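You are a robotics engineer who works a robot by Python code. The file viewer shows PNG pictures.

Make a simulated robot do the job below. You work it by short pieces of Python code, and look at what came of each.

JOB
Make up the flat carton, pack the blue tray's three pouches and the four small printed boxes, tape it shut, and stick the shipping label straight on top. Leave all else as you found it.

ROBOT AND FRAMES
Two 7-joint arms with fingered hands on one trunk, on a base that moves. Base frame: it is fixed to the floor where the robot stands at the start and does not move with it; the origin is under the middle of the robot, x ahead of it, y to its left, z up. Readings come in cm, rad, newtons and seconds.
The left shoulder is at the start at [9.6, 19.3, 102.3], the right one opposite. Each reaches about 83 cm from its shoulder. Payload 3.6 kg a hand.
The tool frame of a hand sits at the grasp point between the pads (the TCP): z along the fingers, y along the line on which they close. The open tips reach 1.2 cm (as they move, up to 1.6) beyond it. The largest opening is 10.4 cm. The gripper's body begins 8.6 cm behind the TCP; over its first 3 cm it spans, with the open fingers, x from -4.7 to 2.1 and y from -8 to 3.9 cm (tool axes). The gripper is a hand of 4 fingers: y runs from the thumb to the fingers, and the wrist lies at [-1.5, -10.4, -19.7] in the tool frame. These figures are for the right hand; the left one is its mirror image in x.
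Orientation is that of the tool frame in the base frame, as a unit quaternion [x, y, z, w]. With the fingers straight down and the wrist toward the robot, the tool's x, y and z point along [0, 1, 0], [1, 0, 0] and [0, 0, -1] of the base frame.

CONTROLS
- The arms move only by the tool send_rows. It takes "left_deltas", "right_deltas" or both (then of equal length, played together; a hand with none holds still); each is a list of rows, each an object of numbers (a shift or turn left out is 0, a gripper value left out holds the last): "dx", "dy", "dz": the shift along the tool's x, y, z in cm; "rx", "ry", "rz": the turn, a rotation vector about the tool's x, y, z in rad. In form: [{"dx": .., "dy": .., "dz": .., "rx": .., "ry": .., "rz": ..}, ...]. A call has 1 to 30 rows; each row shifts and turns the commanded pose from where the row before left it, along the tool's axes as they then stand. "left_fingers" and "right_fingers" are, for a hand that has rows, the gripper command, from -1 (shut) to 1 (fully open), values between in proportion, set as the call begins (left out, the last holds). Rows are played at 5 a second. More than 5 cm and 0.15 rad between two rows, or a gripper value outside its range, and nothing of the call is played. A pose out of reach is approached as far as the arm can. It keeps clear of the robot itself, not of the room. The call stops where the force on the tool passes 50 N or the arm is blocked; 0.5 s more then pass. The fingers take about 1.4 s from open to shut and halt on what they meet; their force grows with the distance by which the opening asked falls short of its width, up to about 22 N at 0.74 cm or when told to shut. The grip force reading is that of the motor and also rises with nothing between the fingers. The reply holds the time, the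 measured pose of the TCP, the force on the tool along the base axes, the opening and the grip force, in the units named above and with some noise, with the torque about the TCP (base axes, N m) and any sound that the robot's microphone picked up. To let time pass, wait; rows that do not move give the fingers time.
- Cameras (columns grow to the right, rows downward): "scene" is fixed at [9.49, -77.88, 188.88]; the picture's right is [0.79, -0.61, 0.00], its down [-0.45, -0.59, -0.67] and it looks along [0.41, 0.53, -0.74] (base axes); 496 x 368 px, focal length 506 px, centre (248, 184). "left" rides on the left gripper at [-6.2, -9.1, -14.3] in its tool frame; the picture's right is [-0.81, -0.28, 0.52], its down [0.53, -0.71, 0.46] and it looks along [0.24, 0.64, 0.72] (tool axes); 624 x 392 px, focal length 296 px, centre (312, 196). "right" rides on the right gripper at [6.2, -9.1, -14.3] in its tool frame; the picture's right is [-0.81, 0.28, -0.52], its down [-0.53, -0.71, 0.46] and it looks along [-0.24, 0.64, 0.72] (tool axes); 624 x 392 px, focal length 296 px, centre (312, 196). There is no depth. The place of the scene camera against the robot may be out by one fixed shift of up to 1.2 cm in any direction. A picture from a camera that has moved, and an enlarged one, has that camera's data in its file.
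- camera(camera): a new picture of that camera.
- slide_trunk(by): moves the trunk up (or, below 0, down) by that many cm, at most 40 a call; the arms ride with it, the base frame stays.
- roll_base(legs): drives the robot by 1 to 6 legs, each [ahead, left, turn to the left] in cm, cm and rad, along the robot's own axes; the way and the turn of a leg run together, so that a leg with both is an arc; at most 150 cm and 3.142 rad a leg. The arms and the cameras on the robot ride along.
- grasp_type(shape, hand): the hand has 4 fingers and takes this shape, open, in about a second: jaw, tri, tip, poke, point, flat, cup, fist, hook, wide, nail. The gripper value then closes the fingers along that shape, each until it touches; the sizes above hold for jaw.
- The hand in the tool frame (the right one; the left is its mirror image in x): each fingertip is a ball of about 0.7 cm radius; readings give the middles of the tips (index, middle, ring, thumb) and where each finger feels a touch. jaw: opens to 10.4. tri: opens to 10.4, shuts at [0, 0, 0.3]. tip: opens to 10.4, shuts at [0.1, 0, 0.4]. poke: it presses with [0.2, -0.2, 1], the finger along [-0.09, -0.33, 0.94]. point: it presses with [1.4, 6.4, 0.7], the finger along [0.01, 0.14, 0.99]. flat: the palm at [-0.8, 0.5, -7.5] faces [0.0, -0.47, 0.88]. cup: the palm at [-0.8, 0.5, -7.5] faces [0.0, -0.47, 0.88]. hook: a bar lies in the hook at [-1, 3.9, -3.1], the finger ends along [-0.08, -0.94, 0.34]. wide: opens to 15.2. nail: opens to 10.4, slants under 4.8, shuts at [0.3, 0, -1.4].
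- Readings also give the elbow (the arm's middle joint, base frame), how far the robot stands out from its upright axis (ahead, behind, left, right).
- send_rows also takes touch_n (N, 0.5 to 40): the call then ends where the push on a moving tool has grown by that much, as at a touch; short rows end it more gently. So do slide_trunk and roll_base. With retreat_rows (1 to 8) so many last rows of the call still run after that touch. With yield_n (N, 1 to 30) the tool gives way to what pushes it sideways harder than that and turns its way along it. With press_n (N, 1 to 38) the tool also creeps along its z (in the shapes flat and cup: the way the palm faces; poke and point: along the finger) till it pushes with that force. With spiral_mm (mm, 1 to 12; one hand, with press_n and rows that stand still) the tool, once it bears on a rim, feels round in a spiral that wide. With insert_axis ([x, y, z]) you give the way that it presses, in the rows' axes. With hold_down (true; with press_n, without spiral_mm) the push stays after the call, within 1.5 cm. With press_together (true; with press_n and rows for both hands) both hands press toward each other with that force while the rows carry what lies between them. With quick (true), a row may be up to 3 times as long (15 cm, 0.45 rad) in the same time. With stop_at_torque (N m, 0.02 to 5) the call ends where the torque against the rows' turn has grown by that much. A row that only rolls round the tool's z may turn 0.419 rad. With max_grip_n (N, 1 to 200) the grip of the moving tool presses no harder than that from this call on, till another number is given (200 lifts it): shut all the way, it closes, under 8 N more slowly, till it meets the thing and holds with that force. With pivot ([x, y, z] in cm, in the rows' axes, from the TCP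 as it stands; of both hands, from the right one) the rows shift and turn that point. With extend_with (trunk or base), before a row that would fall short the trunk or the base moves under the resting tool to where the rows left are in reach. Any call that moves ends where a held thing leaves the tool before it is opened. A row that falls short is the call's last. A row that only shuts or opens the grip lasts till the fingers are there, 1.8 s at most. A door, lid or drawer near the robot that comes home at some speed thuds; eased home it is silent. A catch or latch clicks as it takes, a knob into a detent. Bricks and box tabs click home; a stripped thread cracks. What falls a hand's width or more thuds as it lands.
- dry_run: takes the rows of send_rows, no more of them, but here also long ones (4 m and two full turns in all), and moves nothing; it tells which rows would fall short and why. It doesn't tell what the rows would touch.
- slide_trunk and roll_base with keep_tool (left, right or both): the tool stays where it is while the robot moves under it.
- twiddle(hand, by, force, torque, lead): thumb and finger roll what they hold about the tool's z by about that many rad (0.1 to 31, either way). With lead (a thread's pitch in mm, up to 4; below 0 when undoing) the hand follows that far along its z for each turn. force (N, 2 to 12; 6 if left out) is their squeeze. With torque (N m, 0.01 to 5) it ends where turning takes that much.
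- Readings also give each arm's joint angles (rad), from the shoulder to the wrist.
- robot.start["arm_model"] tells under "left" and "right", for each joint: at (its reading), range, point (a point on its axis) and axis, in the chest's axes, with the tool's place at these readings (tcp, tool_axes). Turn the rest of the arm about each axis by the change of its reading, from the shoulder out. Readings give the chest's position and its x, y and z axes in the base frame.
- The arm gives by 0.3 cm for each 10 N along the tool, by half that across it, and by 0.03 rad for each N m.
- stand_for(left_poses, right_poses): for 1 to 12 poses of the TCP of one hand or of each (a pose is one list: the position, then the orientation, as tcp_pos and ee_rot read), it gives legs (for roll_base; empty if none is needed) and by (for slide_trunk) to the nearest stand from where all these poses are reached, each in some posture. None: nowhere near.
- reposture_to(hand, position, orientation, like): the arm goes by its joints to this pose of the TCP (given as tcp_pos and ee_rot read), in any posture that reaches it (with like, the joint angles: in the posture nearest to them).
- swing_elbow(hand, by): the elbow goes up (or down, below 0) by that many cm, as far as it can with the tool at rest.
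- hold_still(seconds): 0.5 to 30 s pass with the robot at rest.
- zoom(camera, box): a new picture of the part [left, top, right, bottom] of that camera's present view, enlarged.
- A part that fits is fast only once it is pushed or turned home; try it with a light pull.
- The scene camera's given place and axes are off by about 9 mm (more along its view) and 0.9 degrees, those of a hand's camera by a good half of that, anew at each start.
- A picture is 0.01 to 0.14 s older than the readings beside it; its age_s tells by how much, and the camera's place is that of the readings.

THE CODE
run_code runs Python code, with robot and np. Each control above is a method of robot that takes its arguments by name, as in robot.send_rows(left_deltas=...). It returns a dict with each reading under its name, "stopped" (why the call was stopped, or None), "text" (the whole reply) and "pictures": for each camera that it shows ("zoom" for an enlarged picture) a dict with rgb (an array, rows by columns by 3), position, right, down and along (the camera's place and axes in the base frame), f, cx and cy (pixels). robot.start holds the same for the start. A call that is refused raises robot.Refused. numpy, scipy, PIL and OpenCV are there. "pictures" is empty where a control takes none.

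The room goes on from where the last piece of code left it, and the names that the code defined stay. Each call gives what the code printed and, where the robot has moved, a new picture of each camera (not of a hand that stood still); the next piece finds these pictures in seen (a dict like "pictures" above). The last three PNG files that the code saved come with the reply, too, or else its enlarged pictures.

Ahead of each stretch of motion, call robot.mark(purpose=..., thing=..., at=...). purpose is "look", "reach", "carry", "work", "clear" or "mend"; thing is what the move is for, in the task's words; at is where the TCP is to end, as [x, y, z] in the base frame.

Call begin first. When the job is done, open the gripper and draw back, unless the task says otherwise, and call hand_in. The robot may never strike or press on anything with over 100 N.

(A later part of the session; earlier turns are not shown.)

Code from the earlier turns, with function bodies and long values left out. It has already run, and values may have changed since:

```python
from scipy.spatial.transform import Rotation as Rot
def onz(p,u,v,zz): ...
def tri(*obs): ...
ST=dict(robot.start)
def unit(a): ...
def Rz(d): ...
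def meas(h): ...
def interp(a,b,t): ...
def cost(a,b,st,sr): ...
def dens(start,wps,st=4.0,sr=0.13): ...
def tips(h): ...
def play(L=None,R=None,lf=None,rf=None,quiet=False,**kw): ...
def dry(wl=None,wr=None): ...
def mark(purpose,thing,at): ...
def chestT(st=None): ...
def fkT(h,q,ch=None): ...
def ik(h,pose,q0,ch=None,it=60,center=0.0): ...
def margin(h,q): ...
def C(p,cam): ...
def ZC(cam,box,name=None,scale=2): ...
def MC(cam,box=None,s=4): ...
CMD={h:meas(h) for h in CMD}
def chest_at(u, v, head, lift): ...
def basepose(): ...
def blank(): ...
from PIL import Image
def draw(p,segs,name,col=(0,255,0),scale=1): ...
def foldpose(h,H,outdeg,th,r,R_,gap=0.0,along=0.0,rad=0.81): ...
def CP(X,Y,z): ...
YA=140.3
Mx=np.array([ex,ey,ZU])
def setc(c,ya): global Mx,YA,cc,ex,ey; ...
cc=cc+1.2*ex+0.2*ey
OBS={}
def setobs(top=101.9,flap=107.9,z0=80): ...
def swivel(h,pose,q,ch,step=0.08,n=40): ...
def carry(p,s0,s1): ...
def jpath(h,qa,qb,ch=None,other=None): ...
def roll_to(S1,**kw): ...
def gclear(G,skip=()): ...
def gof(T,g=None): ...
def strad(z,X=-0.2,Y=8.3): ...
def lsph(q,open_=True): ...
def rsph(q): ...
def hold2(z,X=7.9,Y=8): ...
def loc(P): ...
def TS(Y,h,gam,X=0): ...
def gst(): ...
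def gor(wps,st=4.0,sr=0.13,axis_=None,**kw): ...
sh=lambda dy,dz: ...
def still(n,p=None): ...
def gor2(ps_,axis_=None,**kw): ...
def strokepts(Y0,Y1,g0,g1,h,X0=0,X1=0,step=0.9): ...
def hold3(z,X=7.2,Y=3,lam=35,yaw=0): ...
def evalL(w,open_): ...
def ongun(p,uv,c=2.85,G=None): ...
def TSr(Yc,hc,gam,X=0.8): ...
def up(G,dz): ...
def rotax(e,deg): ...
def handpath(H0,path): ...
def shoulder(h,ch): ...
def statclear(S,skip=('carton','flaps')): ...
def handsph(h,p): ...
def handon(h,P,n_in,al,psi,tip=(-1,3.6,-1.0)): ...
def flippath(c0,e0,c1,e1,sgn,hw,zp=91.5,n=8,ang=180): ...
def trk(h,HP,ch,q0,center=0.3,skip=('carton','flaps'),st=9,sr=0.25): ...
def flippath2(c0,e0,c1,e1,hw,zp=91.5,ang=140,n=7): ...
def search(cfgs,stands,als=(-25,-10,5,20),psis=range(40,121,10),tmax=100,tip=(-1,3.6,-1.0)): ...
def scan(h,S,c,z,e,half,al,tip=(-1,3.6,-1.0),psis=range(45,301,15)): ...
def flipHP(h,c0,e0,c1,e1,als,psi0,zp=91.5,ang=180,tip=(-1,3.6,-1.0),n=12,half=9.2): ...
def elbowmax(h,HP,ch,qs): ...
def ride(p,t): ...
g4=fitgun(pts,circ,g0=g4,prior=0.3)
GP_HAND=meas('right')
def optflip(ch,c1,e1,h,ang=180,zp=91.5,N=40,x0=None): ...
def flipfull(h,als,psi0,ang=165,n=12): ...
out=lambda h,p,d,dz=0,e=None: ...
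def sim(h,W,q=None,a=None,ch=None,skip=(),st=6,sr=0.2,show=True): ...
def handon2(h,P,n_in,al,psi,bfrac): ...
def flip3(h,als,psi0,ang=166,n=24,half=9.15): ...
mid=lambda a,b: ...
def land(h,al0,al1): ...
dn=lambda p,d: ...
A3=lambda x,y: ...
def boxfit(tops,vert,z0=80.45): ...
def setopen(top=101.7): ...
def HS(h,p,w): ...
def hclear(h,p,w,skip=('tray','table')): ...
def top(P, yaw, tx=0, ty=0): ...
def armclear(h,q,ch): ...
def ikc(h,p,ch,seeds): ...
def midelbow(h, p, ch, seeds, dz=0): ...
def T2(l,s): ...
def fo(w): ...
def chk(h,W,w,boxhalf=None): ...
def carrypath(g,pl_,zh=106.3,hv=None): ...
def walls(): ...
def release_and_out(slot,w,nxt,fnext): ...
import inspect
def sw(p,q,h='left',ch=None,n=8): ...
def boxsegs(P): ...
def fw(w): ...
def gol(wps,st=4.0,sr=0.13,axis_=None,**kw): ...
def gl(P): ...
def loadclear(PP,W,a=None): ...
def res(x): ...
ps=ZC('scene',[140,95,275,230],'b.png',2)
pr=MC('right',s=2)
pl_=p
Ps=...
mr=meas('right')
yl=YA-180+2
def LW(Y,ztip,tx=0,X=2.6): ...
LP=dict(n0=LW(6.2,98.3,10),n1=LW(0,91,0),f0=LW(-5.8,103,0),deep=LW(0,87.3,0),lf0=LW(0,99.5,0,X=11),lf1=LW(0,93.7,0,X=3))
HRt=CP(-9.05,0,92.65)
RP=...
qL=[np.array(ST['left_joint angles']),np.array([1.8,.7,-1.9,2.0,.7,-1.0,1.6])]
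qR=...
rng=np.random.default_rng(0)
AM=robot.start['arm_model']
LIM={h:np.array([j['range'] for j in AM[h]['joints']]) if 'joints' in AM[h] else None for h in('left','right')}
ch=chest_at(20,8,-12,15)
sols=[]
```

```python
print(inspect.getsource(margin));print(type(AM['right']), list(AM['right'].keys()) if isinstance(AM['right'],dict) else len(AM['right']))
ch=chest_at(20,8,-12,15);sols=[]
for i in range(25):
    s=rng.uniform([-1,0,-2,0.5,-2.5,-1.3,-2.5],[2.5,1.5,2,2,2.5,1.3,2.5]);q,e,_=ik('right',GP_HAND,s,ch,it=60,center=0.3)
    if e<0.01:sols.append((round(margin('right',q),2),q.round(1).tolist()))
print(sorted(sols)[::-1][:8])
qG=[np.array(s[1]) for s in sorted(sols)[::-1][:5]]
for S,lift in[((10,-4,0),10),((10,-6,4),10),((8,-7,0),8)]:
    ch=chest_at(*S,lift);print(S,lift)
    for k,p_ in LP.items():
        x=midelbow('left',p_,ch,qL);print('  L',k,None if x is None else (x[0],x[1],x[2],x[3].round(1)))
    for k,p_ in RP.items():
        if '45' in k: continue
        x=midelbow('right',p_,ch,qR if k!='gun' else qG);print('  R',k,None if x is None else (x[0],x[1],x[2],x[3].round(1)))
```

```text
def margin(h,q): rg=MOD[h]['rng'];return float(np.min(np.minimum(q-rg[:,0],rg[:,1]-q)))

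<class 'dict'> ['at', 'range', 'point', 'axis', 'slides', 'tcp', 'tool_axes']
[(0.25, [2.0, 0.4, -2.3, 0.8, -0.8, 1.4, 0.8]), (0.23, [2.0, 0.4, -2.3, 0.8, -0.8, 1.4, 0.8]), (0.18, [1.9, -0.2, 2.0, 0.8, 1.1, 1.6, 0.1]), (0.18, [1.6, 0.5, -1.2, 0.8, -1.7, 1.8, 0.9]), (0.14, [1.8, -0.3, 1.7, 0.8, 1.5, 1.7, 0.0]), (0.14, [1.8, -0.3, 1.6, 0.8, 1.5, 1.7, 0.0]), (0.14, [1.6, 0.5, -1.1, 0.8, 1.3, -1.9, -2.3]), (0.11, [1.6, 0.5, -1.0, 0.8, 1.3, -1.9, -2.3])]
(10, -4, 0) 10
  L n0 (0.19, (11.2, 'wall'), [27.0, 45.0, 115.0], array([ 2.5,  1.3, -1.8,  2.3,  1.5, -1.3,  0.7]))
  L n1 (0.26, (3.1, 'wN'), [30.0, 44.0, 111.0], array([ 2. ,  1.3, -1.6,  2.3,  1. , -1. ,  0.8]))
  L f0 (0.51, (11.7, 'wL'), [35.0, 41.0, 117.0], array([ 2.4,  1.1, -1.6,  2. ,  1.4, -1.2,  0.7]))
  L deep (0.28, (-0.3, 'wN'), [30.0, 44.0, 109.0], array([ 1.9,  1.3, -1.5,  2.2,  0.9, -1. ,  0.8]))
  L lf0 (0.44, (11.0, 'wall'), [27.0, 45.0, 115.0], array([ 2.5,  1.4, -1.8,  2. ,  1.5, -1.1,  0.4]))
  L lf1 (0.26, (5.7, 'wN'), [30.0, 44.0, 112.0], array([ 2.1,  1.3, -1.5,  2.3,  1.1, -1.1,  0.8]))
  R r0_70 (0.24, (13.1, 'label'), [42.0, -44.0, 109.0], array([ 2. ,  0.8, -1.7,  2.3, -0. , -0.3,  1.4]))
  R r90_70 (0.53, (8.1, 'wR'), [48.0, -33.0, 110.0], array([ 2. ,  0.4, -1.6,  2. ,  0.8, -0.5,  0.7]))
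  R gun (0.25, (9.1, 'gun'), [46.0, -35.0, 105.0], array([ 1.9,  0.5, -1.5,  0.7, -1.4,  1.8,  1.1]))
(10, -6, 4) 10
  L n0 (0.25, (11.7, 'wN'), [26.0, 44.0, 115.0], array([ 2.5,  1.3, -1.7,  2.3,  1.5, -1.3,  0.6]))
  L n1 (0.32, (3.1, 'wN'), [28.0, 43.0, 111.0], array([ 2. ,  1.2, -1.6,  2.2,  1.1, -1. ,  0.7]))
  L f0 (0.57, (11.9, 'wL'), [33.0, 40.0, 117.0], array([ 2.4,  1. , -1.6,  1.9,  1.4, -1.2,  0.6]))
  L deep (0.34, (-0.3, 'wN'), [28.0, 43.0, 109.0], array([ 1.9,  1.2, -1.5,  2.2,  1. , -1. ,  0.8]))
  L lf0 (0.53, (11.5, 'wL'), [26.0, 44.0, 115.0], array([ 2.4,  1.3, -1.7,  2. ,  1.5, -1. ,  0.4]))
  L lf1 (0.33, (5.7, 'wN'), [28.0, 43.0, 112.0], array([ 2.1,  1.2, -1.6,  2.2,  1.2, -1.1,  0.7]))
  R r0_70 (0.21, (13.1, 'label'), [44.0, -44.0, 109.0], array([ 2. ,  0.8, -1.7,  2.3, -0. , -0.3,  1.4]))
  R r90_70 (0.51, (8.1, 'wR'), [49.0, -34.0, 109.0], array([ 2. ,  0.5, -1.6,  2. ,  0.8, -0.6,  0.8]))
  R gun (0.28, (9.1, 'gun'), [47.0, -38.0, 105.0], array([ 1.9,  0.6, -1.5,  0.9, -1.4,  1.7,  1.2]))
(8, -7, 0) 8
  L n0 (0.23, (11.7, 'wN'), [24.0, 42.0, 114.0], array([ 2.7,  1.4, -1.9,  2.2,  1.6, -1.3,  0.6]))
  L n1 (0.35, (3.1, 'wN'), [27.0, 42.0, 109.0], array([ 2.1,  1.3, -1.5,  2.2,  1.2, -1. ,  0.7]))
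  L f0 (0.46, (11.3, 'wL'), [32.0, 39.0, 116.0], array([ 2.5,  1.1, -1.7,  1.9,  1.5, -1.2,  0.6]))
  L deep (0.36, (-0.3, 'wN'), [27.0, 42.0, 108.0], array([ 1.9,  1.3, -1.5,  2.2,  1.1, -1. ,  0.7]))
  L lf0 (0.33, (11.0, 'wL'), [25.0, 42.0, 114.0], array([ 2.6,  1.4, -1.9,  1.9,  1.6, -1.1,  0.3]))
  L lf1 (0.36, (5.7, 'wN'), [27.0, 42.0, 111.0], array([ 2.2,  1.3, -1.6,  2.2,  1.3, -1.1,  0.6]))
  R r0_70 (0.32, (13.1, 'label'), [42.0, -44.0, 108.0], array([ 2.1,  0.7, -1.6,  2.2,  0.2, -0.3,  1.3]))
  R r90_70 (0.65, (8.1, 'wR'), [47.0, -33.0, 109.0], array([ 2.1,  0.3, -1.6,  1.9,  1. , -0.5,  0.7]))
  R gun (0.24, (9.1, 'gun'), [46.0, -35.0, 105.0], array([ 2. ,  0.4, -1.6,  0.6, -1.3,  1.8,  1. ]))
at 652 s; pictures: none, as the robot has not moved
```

```python
TOP=92.9;g_act=g4
OBSopen=dict(OBS);setobs(92.9,None)
HP=[TS(-16,3,110),TS(-14,-5.2,113),TS(-14,0,110),TS(-12,1.2,106),TS(0,1.2,80),TS(12,1.2,54),TS(15.1,0,42),TS(14,-5,38),TS(13.3,-5,50)]
head=YA-138;St=(*(cc[:2]-(Rz(head)@np.array([62.5,2.6,0]))[:2]),head);print(St)
seeds=[rng.uniform([-1,0,-2,0.5,-2.5,-1.3,-2.5],[2.5,1.5,2,2,2.5,1.3,2.5]) for i in range(14)]
for lift in(6,10):
    ch=chest_at(*St,lift);R_=[trk('right',HP,ch,s) for s in seeds];R_=sorted([x for x in R_ if x],key=lambda x:-x[0])
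    print(lift)
    for x in R_[:3]:print('  ',x[0],x[1],x[2][0].round(1),x[2][4].round(1),x[2][-1].round(1),[fkT('right',x[2][i],ch)[2][3].round(0).tolist() for i in(1,4,7)])
print([h[0].round(0) for h in HP]);print([gclear(gof(h),('carton',)) for h in HP])
OBS.clear();OBS.update(OBSopen)
```

```text
(np.float64(0.7236059729867677), np.float64(-12.056612093106082), 23.30000000000001)
6
   0.14 (1.9, 'label', 4) [ 2.   0.1 -0.4  0.9  0.3 -0.7  2.2] [ 1.5 -0.1 -0.6  1.8 -0.4 -1.   2.2] [ 1.2 -0.2 -1.2  1.8 -1.3 -1.1  2.4] [[44.0, -16.0, 98.0], [38.0, -11.0, 90.0], [30.0, -11.0, 84.0]]
   0.14 (1.9, 'label', 4) [ 1.9  0.  -0.1  0.9  0.2 -0.8  2. ] [ 1.5 -0.1 -0.6  1.8 -0.4 -1.   2.2] [ 1.2 -0.2 -1.2  1.8 -1.3 -1.1  2.4] [[43.0, -14.0, 97.0], [38.0, -11.0, 90.0], [30.0, -11.0, 84.0]]
   0.14 (1.9, 'label', 4) [ 1.9 -0.  -0.1  0.9  0.1 -0.8  2. ] [ 1.5 -0.1 -0.6  1.8 -0.4 -1.   2.2] [ 1.2 -0.2 -1.2  1.8 -1.3 -1.1  2.4] [[43.0, -14.0, 97.0], [38.0, -11.0, 90.0], [30.0, -11.0, 84.0]]
10
   0.17 (4.6, 'label', 4) [ 1.8  0.1 -0.3  0.8  0.3 -0.7  2.2] [ 1.3 -0.1 -0.6  1.8 -0.5 -0.9  2.2] [ 1.1 -0.2 -1.2  1.8 -1.4 -1.   2.5] [[43.0, -16.0, 100.0], [35.0, -12.0, 92.0], [29.0, -12.0, 87.0]]
   0.17 (4.6, 'label', 4) [ 1.8 -0.  -0.1  0.8  0.2 -0.7  2. ] [ 1.3 -0.1 -0.6  1.8 -0.5 -0.9  2.2] [ 1.1 -0.2 -1.2  1.8 -1.4 -1.   2.5] [[42.0, -14.0, 100.0], [35.0, -12.0, 92.0], [29.0, -12.0, 87.0]]
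   0.17 (4.6, 'label', 4) [ 1.8 -0.  -0.   0.8  0.1 -0.7  2. ] [ 1.3 -0.1 -0.6  1.8 -0.5 -0.9  2.2] [ 1.1 -0.2 -1.2  1.8 -1.4 -1.   2.5] [[42.0, -14.0, 100.0], [35.0, -12.0, 92.0], [29.0, -12.0, 87.0]]
[array([ 85.,  11., 118.]), array([ 84.,  11., 109.]), array([ 83.,  12., 115.]), array([ 80.,  13., 117.]), array([ 58.,  20., 119.]), array([ 36.,  27., 116.]), array([ 29.,  30., 112.]), array([ 29.,  30., 106.]), array([ 34.,  28., 109.])]
[(4.3, 'card'), (5.8, 'card'), (6.2, 'card'), (8.7, 'card'), (12.7, 'table'), (12.7, 'table'), (11.5, 'table'), (6.5, 'table'), (6.5, 'table')]
at 652 s; pictures: none, as the robot has not moved
```

```python
setobs(92.9,None)
qT=np.array([1.8,0.1,-0.3,0.8,0.3,-0.7,2.2])
for lift in(12,15):
    for dS in([0,0],[2,0]):
        S_=(St[0]+dS[0],St[1]+dS[1],St[2]);ch=chest_at(*S_,lift);x=trk('right',HP,ch,qT)
        print(lift,dS,x and (x[0],x[1],x[2][0].round(1),x[2][4].round(1),x[2][-1].round(1),[fkT('right',x[2][i],ch)[2][3].round(0).tolist() for i in(1,4,7)]))
        for nm,p_ in dict(strad=strad(93.9),hold=hold2(93.7,7.8,9)).items():
            y=midelbow('left',p_,ch,qL+[np.array([1.5,1.,-1.5,1.5,0,-.5,0])]);print('     ',nm,y and (y[0],y[1],y[2],y[3].round(1)))
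OBS.clear();OBS.update(OBSopen)
for S,lift in[((11,-7,4),15),((12,-8,6),15)]:
    ch=chest_at(*S,lift);print(S,lift)
    for k,p_ in LP.items():
        x=midelbow('left',p_,ch,qL);print('  L',k,None if x is None else (x[0],x[1],x[2],x[3].round(1)))
    for k,p_ in RP.items():
        if '45' in k: continue
        x=midelbow('right',p_,ch,qR if k!='gun' else qG);print('  R',k,None if x is None else (x[0],x[1],x[2],x[3].round(1)))
```

```text
12 [0, 0] (0.19, (6.1, 'label', 4), array([ 1.8,  0. , -0.1,  0.8,  0.2, -0.6,  2. ]), array([ 1.2, -0.1, -0.5,  1.8, -0.5, -0.9,  2.3]), array([ 1.1, -0.1, -1.3,  1.7, -1.4, -1. ,  2.6]), [[42.0, -14.0, 101.0], [34.0, -13.0, 92.0], [29.0, -13.0, 89.0]])
      strad (0.5, (15.6, 'carton'), [23.0, 31.0, 114.0], array([ 2.1,  0.5, -1.6,  1.1,  2.2, -1.5, -1.5]))
      hold (0.42, (15.3, 'wall'), [21.0, 32.0, 111.0], array([ 2. ,  0.5, -1.5,  0.7,  2.4, -1.5, -0.6]))
12 [2, 0] (0.16, (4.6, 'label', 4), array([ 1.7, -0. , -0.1,  1. ,  0.1, -0.7,  2.1]), array([ 1.2, -0.1, -0.6,  1.8, -0.6, -0.9,  2.3]), array([ 1.1, -0.2, -1.3,  1.7, -1.4, -1.1,  2.6]), [[43.0, -14.0, 99.0], [35.0, -13.0, 92.0], [30.0, -13.0, 89.0]])
      strad (0.54, (15.7, 'carton'), [23.0, 32.0, 114.0], array([ 2.1,  0.5, -1.6,  1.2,  2.2, -1.5, -1.4]))
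      hold (0.41, (15.3, 'wall'), [20.0, 34.0, 112.0], array([ 2. ,  0.6, -1.5,  0.9,  2.5, -1.4, -0.5]))
15 [0, 0] (0.21, (8.6, 'label', 4), array([ 1.7, -0. , -0.1,  0.8,  0.2, -0.6,  2. ]), array([ 1.1, -0.2, -0.5,  1.8, -0.6, -0.8,  2.3]), array([ 1. , -0.1, -1.3,  1.7, -1.5, -1. ,  2.7]), [[41.0, -14.0, 104.0], [32.0, -13.0, 94.0], [28.0, -14.0, 91.0]])
      strad (0.52, (15.9, 'carton'), [23.0, 30.0, 115.0], array([ 2. ,  0.4, -1.6,  1. ,  2.2, -1.5, -1.5]))
      hold (0.35, (15.3, 'wall'), [21.0, 31.0, 113.0], array([ 2. ,  0.5, -1.6,  0.6,  2.5, -1.5, -0.7]))
15 [2, 0] (0.18, (7.1, 'label', 4), array([ 1.6, -0. , -0.1,  1. ,  0.1, -0.7,  2. ]), array([ 1.1, -0.2, -0.6,  1.8, -0.6, -0.8,  2.3]), array([ 1. , -0.1, -1.3,  1.7, -1.5, -1.1,  2.7]), [[42.0, -15.0, 102.0], [33.0, -13.0, 93.0], [29.0, -13.0, 91.0]])
      strad (0.56, (15.9, 'carton'), [23.0, 32.0, 115.0], array([ 2. ,  0.5, -1.6,  1.2,  2.2, -1.4, -1.5]))
      hold (0.43, (15.3, 'wall'), [21.0, 33.0, 113.0], array([ 1.9,  0.6, -1.5,  0.8,  2.4, -1.4, -0.6]))
(11, -7, 4) 15
  L n0 (0.24, (11.7, 'wN'), [25.0, 43.0, 117.0], array([ 2.1,  1.3, -1.6,  2.3,  1.3, -1.2,  0.6]))
  L n1 (0.35, (3.1, 'wN'), [28.0, 42.0, 113.0], array([ 1.8,  1.2, -1.5,  2.2,  1. , -0.9,  0.7]))
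  L f0 (0.53, (12.7, 'wL'), [33.0, 40.0, 119.0], array([ 2.2,  1.1, -1.6,  2. ,  1.3, -1.1,  0.6]))
  L deep (0.39, (-0.3, 'wN'), [28.0, 42.0, 111.0], array([ 1.6,  1.2, -1.4,  2.1,  0.9, -0.9,  0.7]))
  L lf0 (0.55, (11.7, 'wL'), [25.0, 43.0, 117.0], array([ 2.1,  1.3, -1.6,  2. ,  1.4, -1. ,  0.3]))
  L lf1 (0.34, (5.7, 'wN'), [28.0, 42.0, 114.0], array([ 1.9,  1.2, -1.5,  2.2,  1. , -1. ,  0.7]))
  R r0_70 (0.26, (13.1, 'label'), [45.0, -44.0, 111.0], array([ 1.9,  0.8, -1.8,  2.2, -0.3, -0.4,  1.6]))
  R r90_70 (0.56, (8.1, 'wR'), [50.0, -33.0, 112.0], array([ 1.9,  0.4, -1.7,  2. ,  0.6, -0.5,  0.9]))
  R gun (0.37, (9.1, 'gun'), [48.0, -37.0, 108.0], array([ 1.8,  0.5, -1.6,  0.8, -1.3,  1.6,  1.1]))
(12, -8, 6) 15
  L n0 (0.24, (11.7, 'wN'), [24.0, 42.0, 117.0], array([ 2.1,  1.3, -1.6,  2.3,  1.4, -1.2,  0.6]))
  L n1 (0.35, (3.1, 'wN'), [27.0, 41.0, 113.0], array([ 1.8,  1.2, -1.5,  2.2,  1. , -0.9,  0.7]))
  L f0 (0.53, (12.8, 'wL'), [32.0, 39.0, 119.0], array([ 2.2,  1.1, -1.6,  2. ,  1.3, -1.1,  0.6]))
  L deep (0.39, (-0.3, 'wN'), [27.0, 41.0, 111.0], array([ 1.6,  1.2, -1.4,  2.1,  0.9, -0.9,  0.7]))
  L lf0 (0.55, (11.7, 'wL'), [25.0, 42.0, 117.0], array([ 2.1,  1.3, -1.6,  2. ,  1.4, -1. ,  0.3]))
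  L lf1 (0.34, (5.7, 'wN'), [27.0, 42.0, 114.0], array([ 1.9,  1.2, -1.5,  2.2,  1.1, -1. ,  0.7]))
  R r0_70 (0.22, (13.1, 'label'), [47.0, -44.0, 112.0], array([ 1.9,  0.8, -1.8,  2.3, -0.4, -0.4,  1.7]))
  R r90_70 (0.52, (8.1, 'wR'), [51.0, -33.0, 111.0], array([ 1.9,  0.4, -1.7,  2. ,  0.5, -0.6,  1. ]))
  R gun (0.4, (9.1, 'gun'), [48.0, -40.0, 108.0], array([ 1.8,  0.6, -1.6,  1. , -1.3,  1.6,  1.2]))
at 652 s; pictures: none, as the robot has not moved
```

```python
print(robot.start['stands out'],ST['stands out'])
ps=MC('scene',s=2)
def circ(c,r_,z): return [(np.array([c[0]+r_*np.cos(a),c[1]+r_*np.sin(a),z]),np.array([c[0]+r_*np.cos(a+.3),c[1]+r_*np.sin(a+.3),z])) for a in np.arange(0,6.3,.3)]
draw(ps,circ(basepose(),25,15)+circ(basepose(),30,15)+[(np.array([40,-19.5,0]),np.array([40,-19.5,78]))],'a.png')
p=C(robot.camera(camera='left')['pictures']['left'],'left');draw(p,circ(basepose(),25,15)+circ(basepose(),30,15),'b.png',scale=2)
p0s=robot.start['pictures']['scene'];Image.fromarray(p0s['rgb']).resize((992,736),Image.LANCZOS).save('c.png')
```

```text
[62.5, 29.2, 33.3, 54.5] [43.1, 26.0, 43.9, 56.2]
at 652 s; pictures: a.png, b.png, c.png
```

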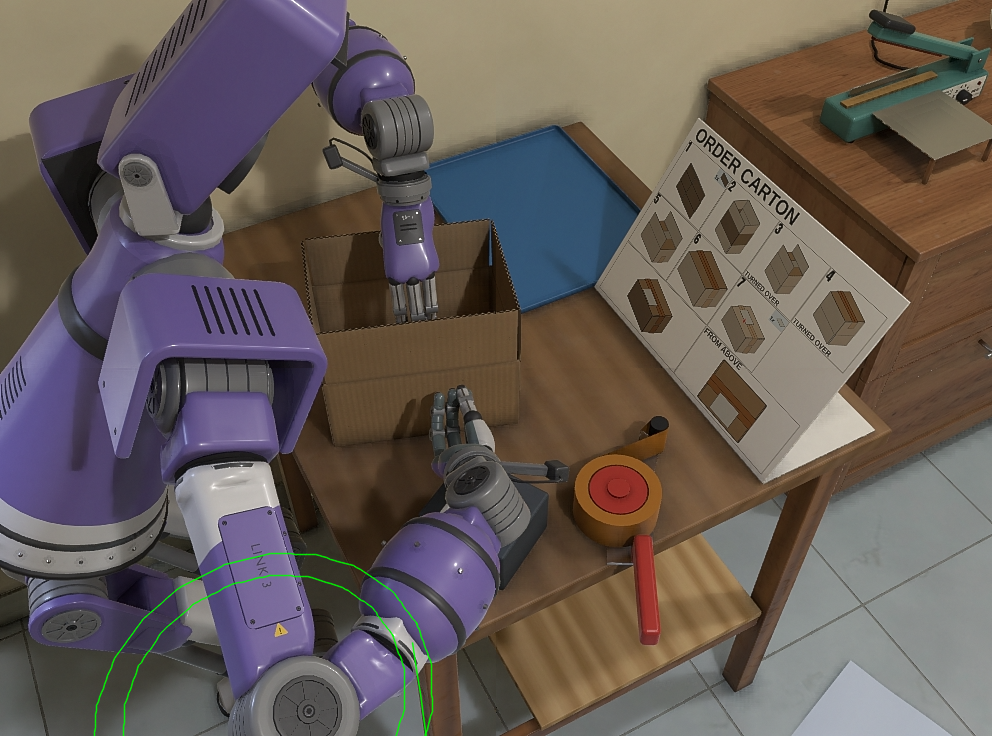

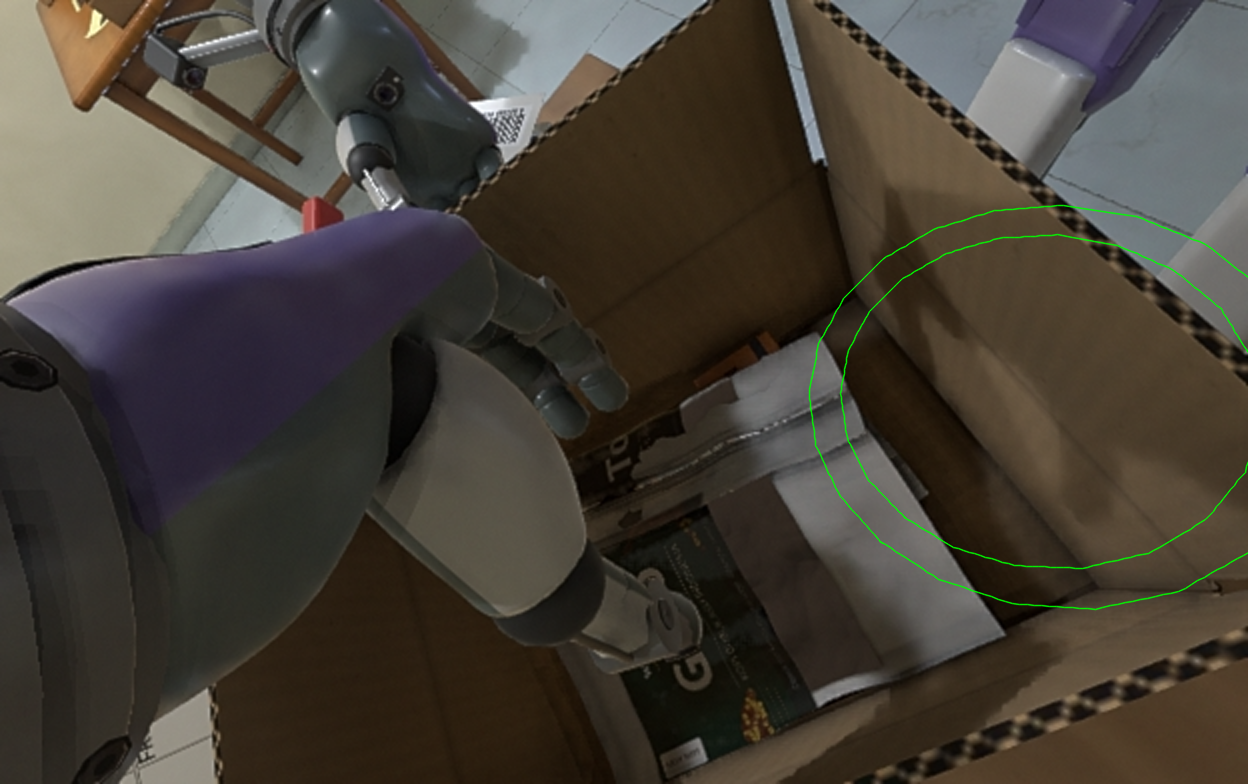

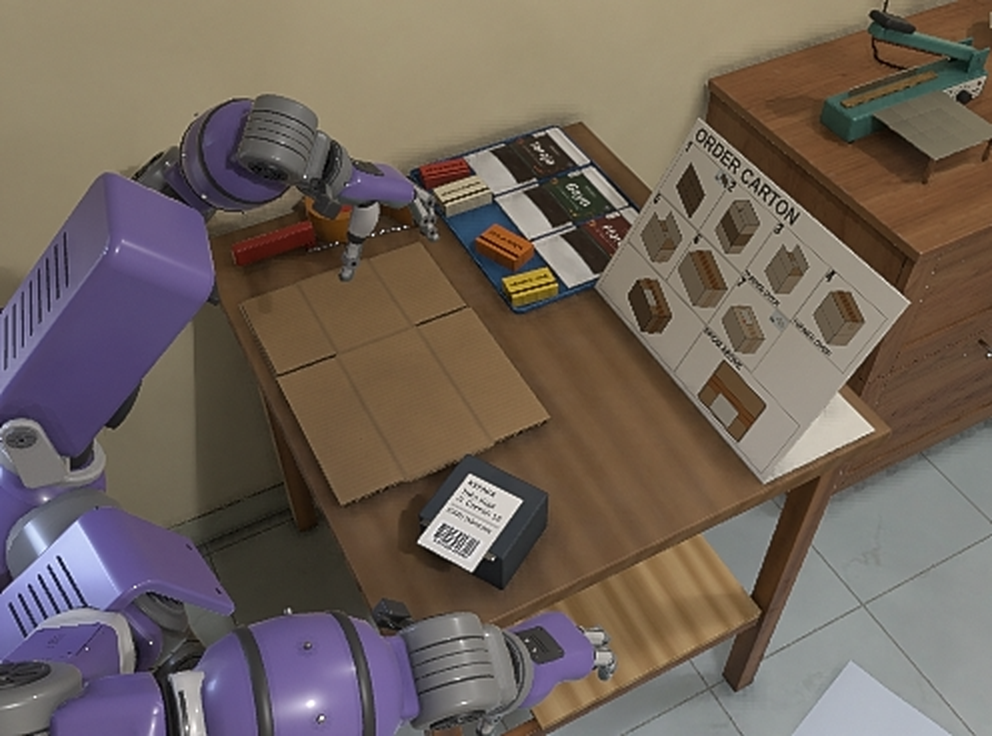

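```python
SF=(11,-7,4)
S0=basepose();ql_=np.array(ST['left_joint angles']);qr_=np.array(ST['right_joint angles']);ml,mr=meas('left'),meas('right')
for t in np.linspace(0,1,6)[1:]:
    ch=chest_at(*(np.array(S0)*(1-t)+np.array(SF)*t),15)
    ql_,e1,_=ik('left',ml,ql_,ch,it=30,center=0.3);qr_,e2,P=ik('right',mr,qr_,ch,it=30,center=0.3)
    print(round(e1,3),round(e2,3),round(margin('left',ql_),2),round(margin('right',qr_),2),ql_.round(1),qr_.round(1),armclear('left',ql_,ch),armclear('right',qr_,ch),P[3].round(0))
```

```text
0.0 0.0 0.32 0.19 [ 2.   0.8 -1.4  2.2  1.8 -1.3 -0.5] [ 0.3  1.2 -0.2  2.3  1.9 -0.7  2.3] (7.9, 'wall') (10.2, 'label') [ 26. -39. 106.]
0.0 0.0 0.4 0.19 [ 2.   0.9 -1.4  2.1  1.8 -1.4 -0.6] [ 0.6  1.2 -0.5  2.3  1.7 -0.7  2.5] (9.7, 'wall') (10.2, 'label') [ 28. -42. 103.]
0.0 0.001 0.5 0.22 [ 2.   0.9 -1.4  2.   1.9 -1.4 -0.8] [ 0.7  1.  -0.6  2.3  1.5 -0.7  2.7] (10.4, 'wN') (10.2, 'label') [ 30. -43. 100.]
0.0 0.001 0.51 0.2 [ 2.   0.9 -1.3  1.9  1.9 -1.5 -1. ] [ 0.7  0.8 -0.5  2.2  1.3 -0.9  2.8] (9.8, 'wL') (9.8, 'label') [ 30. -42.  94.]
0.0 0.001 0.46 0.23 [ 2.   0.9 -1.4  1.7  1.9 -1.6 -1.1] [ 0.7  0.4 -0.4  2.2  1.2 -1.2  2.8] (9.5, 'wN') (7.8, 'label') [ 29. -37.  89.]
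at 652 s; pictures: none, as the robot has not moved
```

```python
for t in np.linspace(0,1,6):
    pp=carry(mr,S0,np.array(S0)*(1-t)+np.array(SF)*t);print(pp[0].round(1),hclear('right',pp,0))
mark('reach','carton top flaps',meas('left')[0])
r=roll_to(SF,keep_tool='left')
```

```text
[56.3 -1.7 95.4] (2.6, 'label', 2)
[54.5 -4.9 95.4] (2.6, 'label', 2)
[52.6 -8.2 95.4] (2.6, 'label', 2)
[ 50.8 -11.4  95.4] (2.6, 'label', 2)
[ 48.9 -14.6  95.4] (2.6, 'label', 2)
[ 47.  -17.8  95.4] (4.0, 'label', 1)
t 657.1 stopped: None
  left p [56.71 14.49 97.89] err [ 0.22 -1.02 -0.11] 0.5deg F [-0.51  0.02  0.9 ] M [-0.03  0.01  0.  ] gap 6.54 grip 0.0 
      q [ 2.09  0.93 -1.53  1.71  1.98 -1.47 -1.18] elbow [ 36.05  35.71 117.47]
  right p [ 47.26 -18.9   95.3 ] err [ -9.   -17.32  -0.01] 8.7deg F [ 0.74 -0.18 -0.6 ] M [-0.02  0.02  0.01] gap 0.0 grip 9.8 
      q [ 0.05  1.2   0.08  2.29  2.04 -0.85  2.13] elbow [ 20.26 -56.54 105.52]
  > stops so far: 1
base [11.6 -8.4  4.2]
at 657 s; pictures: scene, right, left
```

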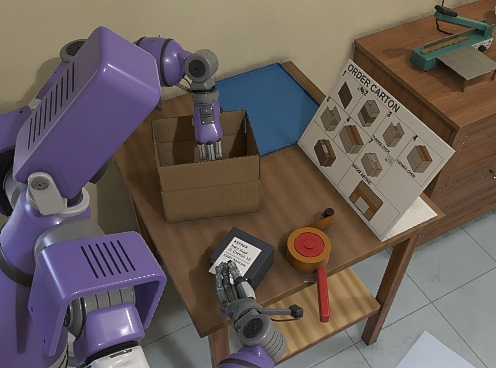

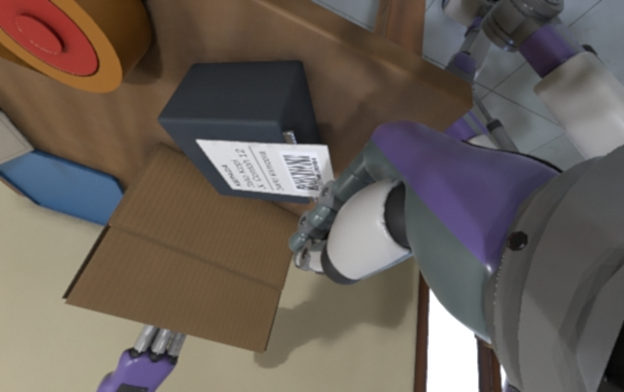

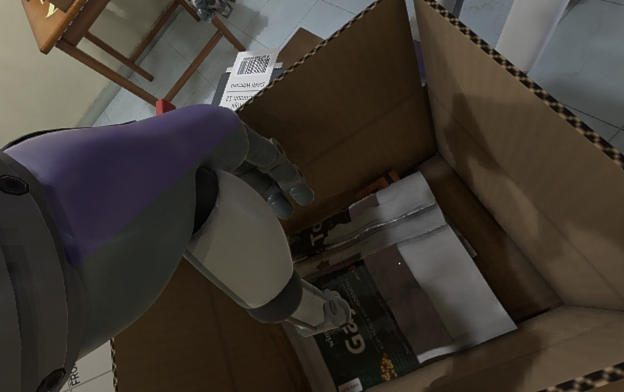

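```python
p=MC('left',s=2);draw(p,walls(),'a.png')
def RF(th,tx,gap=0,r_=6.5,yw=65,al=0.5): return foldpose('right',HRt,YA+90,th,r_,top((0,0,0),yw,tx,0)[1],gap=gap,along=al)
rdy=RF(0,-45,2.5);print(loc(rdy[0]),loc(RF(90,-25)[0]))
mr=CMD['right']
for sg in(1,-1):
    Rm=interp((mr[0],mr[1]),(mr[0],mr[1]@Rz(sg*90)),1)[1]
    zdir=unit(mr[1][:,2]+rdy[1][:,2]);ax=np.cross(mr[1][:,2],zdir);Rm=Rot.from_rotvec(unit(ax)*np.arcsin(np.linalg.norm(ax))).as_matrix()@Rm
    Wr=[(np.array([49,-11,101.]),Rm),rdy];print(sg);sim('right',Wr);d=dry(None,Wr)
    if sg==1:Wr1=Wr
    else:Wr2=Wr
n0=LW(6.2,98.3,10);print([loc(n0[0]+n0[1]@np.array(t)) for t in[(0.1,-8.3,-1.4),(1.2,8.25,-1.4)]])
Wl=[(CMD['left'][0]+[0,0,6.5],interp(CMD['left'],n0,0.15)[1]),(n0[0]+[0,0,5.0],n0[1]),n0]
chk('left',Wl,15);d=dry(Wl)
```

```text
[-13.2    0.34  99.1 ] [-2.89  0.34 94.07]
1
  r [ 1.6  1.2 -1.6  2.1  2.9 -0.9  3. ] e0.25 m0.00 (7.2, 'gun', 13) elb [ 34. -55. 111.] 
  r [ 0.4 -0.1 -0.8  2.5  2.9  1.1  3. ] e0.61 m0.00 (3.1, 'label', 13) elb [ 18. -23.  86.] 
right hand would fall short: row 1, 2 (row 1: joint 5, 7 at its end (1 is at the shoulder); short by 1.8 cm and 0.279 rad; another posture of the arm reaches the last pose; with extend_with the robot looks for a place from which the rows are in reach)
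right fingertips at the last pose, as now bent (base frame): [[52.1, -5.4, 99.1], [53.4, -6.5, 99.0], [54.7, -7.6, 99.3], [52.3, -6.3, 98.7]]
-1
  r [ 0.2  0.6 -0.1  2.5  0.7 -0.7  1.4] e0.29 m0.00 (8.4, 'label', 12) elb [ 17. -45.  91.] 
  r [ 1.   0.6 -0.8  2.3  0.6 -0.6  0.2] e0.24 m0.00 (9.0, 'label', 12) elb [ 35. -42.  94.] 
right hand would fall short: row 1, 2 (row 1: joint 4 at its end (1 is at the shoulder); short by 6.7 cm and 1.082 rad; another posture of the arm reaches the last pose; with extend_with the robot looks for a place from which the rows are in reach)
right fingertips at the last pose, as now bent (base frame): [[52.1, -5.4, 99.1], [53.4, -6.5, 99.0], [54.7, -7.6, 99.3], [52.3, -6.3, 98.7]]
[array([ 2.41, 14.37, 99.74]), array([ 4.08, -1.88, 96.87])]
   [ 57.  14. 104.] m 0.54 arm (13.1, 'wL') hand (-0.6, 'wR', 0) load 99.0 [35.0, 36.0, 122.0]
   [ 52.  20. 102.] m 0.28 arm (14.7, 'wall') hand (0.4, 'wR', 0) load 99.0 [24.0, 42.0, 120.0]
   [52. 20. 97.] m 0.25 arm (11.7, 'wN') hand (-0.4, 'wN', 10) load 99.0 [24.0, 42.0, 117.0]
every row is in reach
left fingertips at the last pose, as now bent (base frame): [[57.6, 8.4, 95.7], [58.4, 10.0, 95.7], [59.1, 11.3, 96.1], [50.7, 12.5, 97.2]]
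at 657 s; pictures: scene, a.png
```

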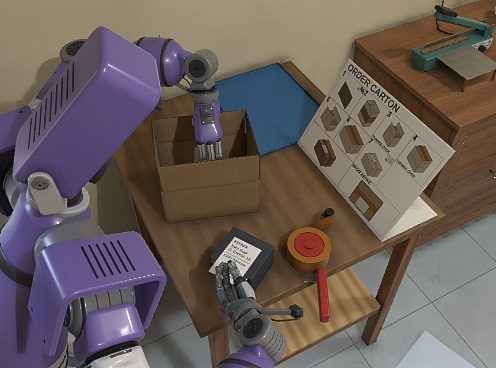

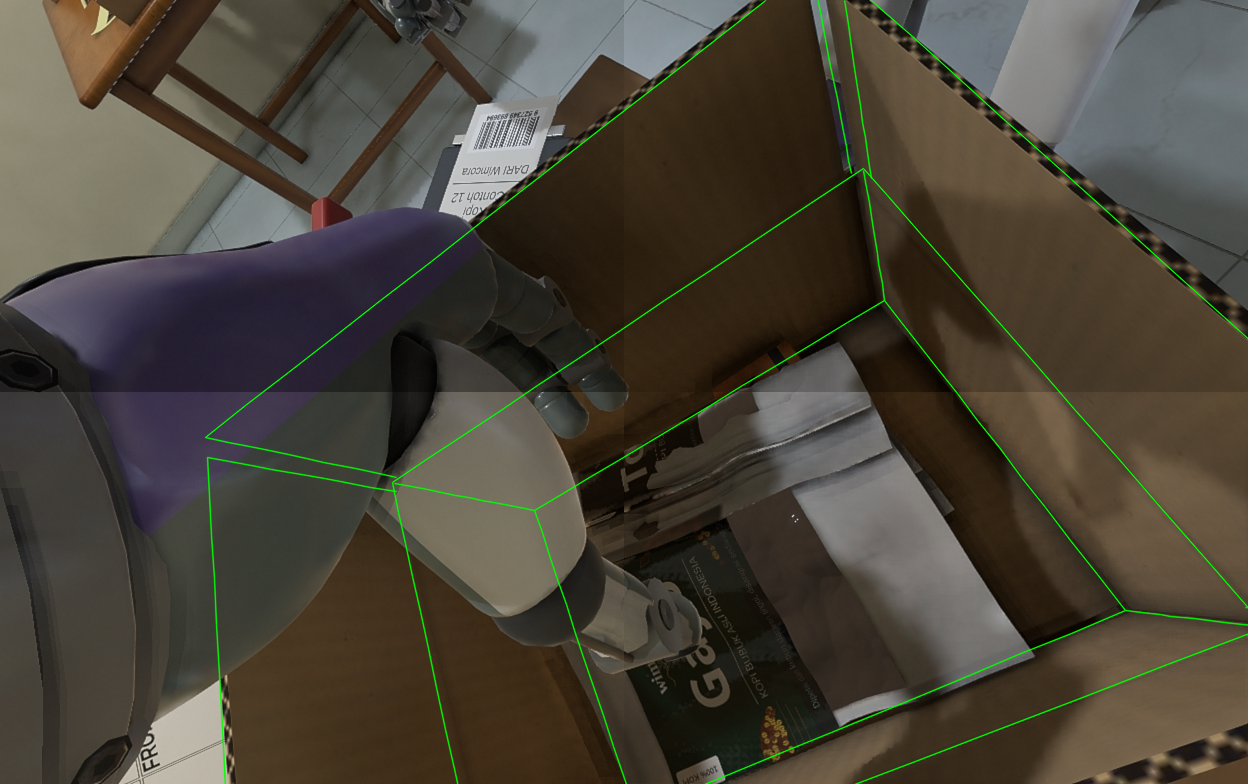

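```python
ch=chestT();qa=np.array(ST['right_joint angles'])
for yw in(65,80):
  rdy=RF(0,-40,2.5,yw=yw)
  x=midelbow('right',rdy,ch,qR+[np.array([1.9,.8,-1.8,2.2,-.3,-.4,1.6])]);print(yw,x)
  for qb in swivel('right',rdy,x[3],ch,step=0.25,n=4):
    hc=min(hclear('right',fkT('right',qa+(qb-qa)*t,ch)[:2],0) for t in np.linspace(0,1,15))
    print('  ',qb.round(1),round(margin('right',qb),2),fkT('right',qb,ch)[2][3].round(0),jpath('right',qa,qb,ch),hc)
```

```text
65 (0.17, (14.9, 'label'), [45.0, -45.0, 112.0], array([ 1.87,  0.78, -1.74,  2.34, -0.07, -0.54,  1.42]))
   [ 1.9  0.8 -1.7  2.3 -0.1 -0.5  1.4] 0.17 [ 45. -45. 112.] (np.float64(3.9), np.float64(2.1), (4.1, 'label', 12), 99) (0.7, 'label', 8)
   [ 2.   0.8 -1.9  2.3 -0.2 -0.6  1.7] 0.17 [ 46. -45. 115.] (np.float64(4.3), np.float64(2.4), (3.8, 'label', 12), 99) (0.5, 'label', 8)
   [ 2.2  0.7 -2.1  2.3 -0.4 -0.6  1.9] 0.17 [ 47. -43. 119.] (np.float64(4.5), np.float64(2.7), (3.4, 'label', 12), 99) (0.2, 'label', 8)
   [ 2.4  0.6 -2.3  2.3 -0.5 -0.7  2.2] 0.17 [ 47. -41. 123.] (np.float64(4.7), np.float64(2.9), (3.0, 'label', 12), 99) (-0.0, 'label', 8)
   [ 2.5  0.5 -2.4  2.3 -0.7 -0.8  2.4] 0.12 [ 48. -38. 127.] (np.float64(5.0), np.float64(3.2), (2.7, 'label', 12), 99) (-0.3, 'label', 8)
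   [ 1.7  0.8 -1.6  2.3  0.1 -0.5  1.2] 0.17 [ 44. -46. 109.] (np.float64(3.5), np.float64(1.9), (4.3, 'label', 12), 99) (0.9, 'label', 8)
   [ 1.5  0.8 -1.4  2.3  0.3 -0.6  0.9] 0.17 [ 43. -45. 105.] (np.float64(3.3), np.float64(1.7), (4.5, 'label', 12), 99) (1.1, 'label', 8)
   [ 1.4  0.7 -1.2  2.3  0.4 -0.6  0.7] 0.17 [ 41. -45. 102.] (np.float64(3.1), np.float64(1.5), (4.7, 'label', 12), 99) (1.2, 'label', 8)
   [ 1.2  0.7 -1.   2.3  0.6 -0.7  0.4] 0.17 [ 39. -43.  98.] (np.float64(3.2), np.float64(1.5), (4.7, 'label', 12), 99) (1.3, 'label', 8)
80 (0.34, (14.9, 'label'), [45.0, -46.0, 112.0], array([ 1.87,  0.81, -1.69,  2.18,  0.71, -0.11,  0.62]))
   [ 1.9  0.8 -1.7  2.2  0.7 -0.1  0.6] 0.34 [ 45. -46. 112.] (np.float64(2.6), np.float64(0.0), (5.3, 'printer', 12), 99) (2.2, 'wR', 6)
   [ 1.9  0.8 -1.7  2.2  0.5 -0.1  0.9] 0.34 [ 45. -46. 113.] (np.float64(3.5), np.float64(0.3), (5.0, 'printer', 12), 99) (2.2, 'label', 8)
   [ 1.9  0.8 -1.8  2.2  0.2 -0.1  1.1] 0.34 [ 45. -46. 114.] (np.float64(4.5), np.float64(0.6), (4.8, 'printer', 12), 99) (2.0, 'label', 8)
   [ 2.   0.8 -1.8  2.2 -0.  -0.1  1.4] 0.34 [ 45. -46. 114.] (np.float64(5.4), np.float64(1.1), (4.6, 'printer', 12), 99) (1.8, 'printer', 8)
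   [ 2.   0.8 -1.8  2.2 -0.2 -0.1  1.6] 0.34 [ 45. -46. 115.] (np.float64(6.4), np.float64(1.5), (4.4, 'printer', 12), 99) (1.4, 'printer', 8)
   [ 1.8  0.8 -1.6  2.2  0.9 -0.1  0.4] 0.34 [ 44. -46. 111.] (np.float64(1.9), 0, (5.5, 'printer', 12), 99) (2.2, 'wR', 6)
   [ 1.7  0.8 -1.5  2.2  1.1 -0.2  0.1] 0.34 [ 44. -46. 109.] (np.float64(1.4), 0, (5.8, 'printer', 12), 99) (2.2, 'wR', 6)
   [ 1.5  0.8 -1.3  2.2  1.2 -0.3 -0. ] 0.34 [ 42. -46. 105.] (np.float64(0.9), 0, (6.0, 'printer', 12), 99) (2.2, 'wR', 6)
   [ 1.3  0.7 -1.   2.2  1.3 -0.5 -0.2] 0.34 [ 41. -45. 101.] (np.float64(0.5), 0, (6.1, 'label', 12), 99) (2.2, 'wR', 6)
at 657 s; pictures: none, as the robot has not moved
```

```python
rdy=RF(0,-32,2.5,yw=70)
x=midelbow('right',rdy,ch,qR+[np.array([1.9,.8,-1.8,2.2,-.3,-.4,1.6])]);print(x);qb=x[3]
A_=fkT('right',qa,ch);B__=fkT('right',qb,ch)
def jrows(h,qa,qb,a,b,n,bump=0,ch=None):
    ch=ch or chestT();A=fkT(h,qa,ch);B_=fkT(h,qb,ch);o=[]
    da=Rot.from_matrix(a[1]@A[1].T).as_rotvec();db=Rot.from_matrix(b[1]@B_[1].T).as_rotvec()
    for t in np.arange(1,n+1)/n:
        P=fkT(h,qa+(qb-qa)*t,ch);o.append((P[0]+(a[0]-A[0])*(1-t)+(b[0]-B_[0])*t+np.array(bump)*np.sin(np.pi*t**0.7),Rot.from_rotvec(da*(1-t)+db*t).as_matrix()@P[1]))
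    return o
Wr=jrows('right',qa,qb,CMD['right'],rdy,24,bump=[1.5,0,6.5])
print(max(cost(a,b,5,0.15) for a,b in zip([CMD['right']]+Wr[:-1],Wr)),min(hclear('right',w,0) for w in Wr),[hclear('right',w,0)[0] for w in Wr])
n0=LW(6.4,98.2,8)
Wl=[(CMD['left'][0]+[0,0,3.5],CMD['left'][1]),(CMD['left'][0]+[0,0,6.5],interp(CMD['left'],n0,0.1)[1]),(n0[0]+[0,0,5.0],n0[1])]
Ll=dens(CMD['left'],Wl,3.5,0.085);print(len(Ll))
Ll=Ll+[interp(Ll[-1],n0,(i+1)/(24-len(Ll))) for i in range(24-len(Ll))] if len(Ll)<24 else Ll
d=dry(Ll,Wr);blank()
```

```text
(0.22, (17.8, 'label'), [46.0, -45.0, 113.0], array([ 1.94,  0.77, -1.68,  2.29,  0.47, -0.47,  0.99]))
1.0460861804424624 (2.5, 'wR', 0) [5.8, 6.4, 6.7, 7.1, 7.7, 8.3, 8.8, 9.4, 10.0, 10.6, 11.1, 10.7, 9.6, 8.6, 7.6, 6.7, 5.9, 5.1, 4.4, 3.8, 3.4, 3.0, 2.7, 2.5]
20
every row is in reach
left fingertips at the last pose, as now bent (base frame): [[57.5, 8.4, 95.7], [58.3, 10.0, 95.7], [59.0, 11.4, 96.1], [50.6, 12.5, 97.0]]
right fingertips at the last pose, as now bent (base frame): [[52.0, -5.6, 99.0], [53.3, -6.6, 99.0], [54.8, -7.4, 99.4], [52.2, -6.5, 98.8]]
at 657 s; pictures: scene, x.png
```

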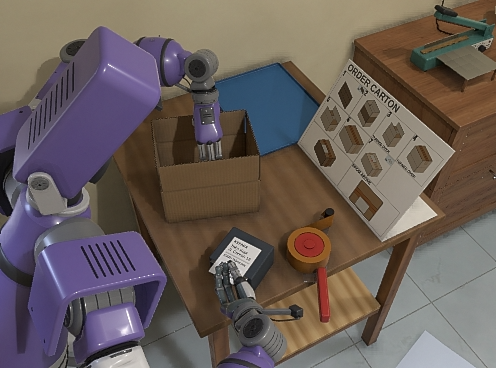

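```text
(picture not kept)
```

```python
Wr=jrows('right',qa,qb,CMD['right'],rdy,27,bump=[1.5,0,6.5])
Ll=dens(CMD['left'],Wl,3.5,0.075);k=27-len(Ll);Ll=Ll+[interp(Ll[-1],n0,(i+1)/k) for i in range(k)];print(k)
mark('reach','carton top flaps',n0[0])
r=play(L=Ll,R=Wr,lf=1)
print([loc(t) for t in tips('left')])
p=MC('left',s=2);draw(p,walls(),'a.png');ps=ZC('scene',[130,60,300,230],'b.png',2)
```

```text
3
t 663.5 stopped: None
  left p [51.61 19.64 98.24] err [-0.08  0.02  1.43] 2.7deg F [-0.05 -1.53 34.9 ] M [0.66 1.99 0.01] gap 15.14 grip 0.0 
      q [ 2.07  1.37 -1.5   2.25  1.4  -1.24  0.54] elbow [ 23.89  41.78 117.42]
  right p [52.7   2.64 99.33] err [0.17 0.1  0.13] 0.3deg F [-0.89 -0.15 -0.3 ] M [-0.03 -0.01 -0.01] gap 0.0 grip 10.3 
      q [ 1.31  0.64 -1.    2.27  0.85 -0.8   0.3 ] elbow [ 41.53 -42.46 100.22]
  > left_touch: [-, -, -, [0.13, -6.47, -2.22]]
  > left joints allow a turn about the tool's z of: [3.491, -2.269]
  > right joints allow a turn about the tool's z of: [1.396, -3.84]
  > stops so far: 1
[array([ 2.29, -1.75, 98.12]), array([ 3.93, -1.66, 97.95]), array([ 5.65, -1.67, 98.39]), array([  2.31,  14.63, 101.29])]
at 664 s; pictures: scene, right, left, a.png, b.png
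```

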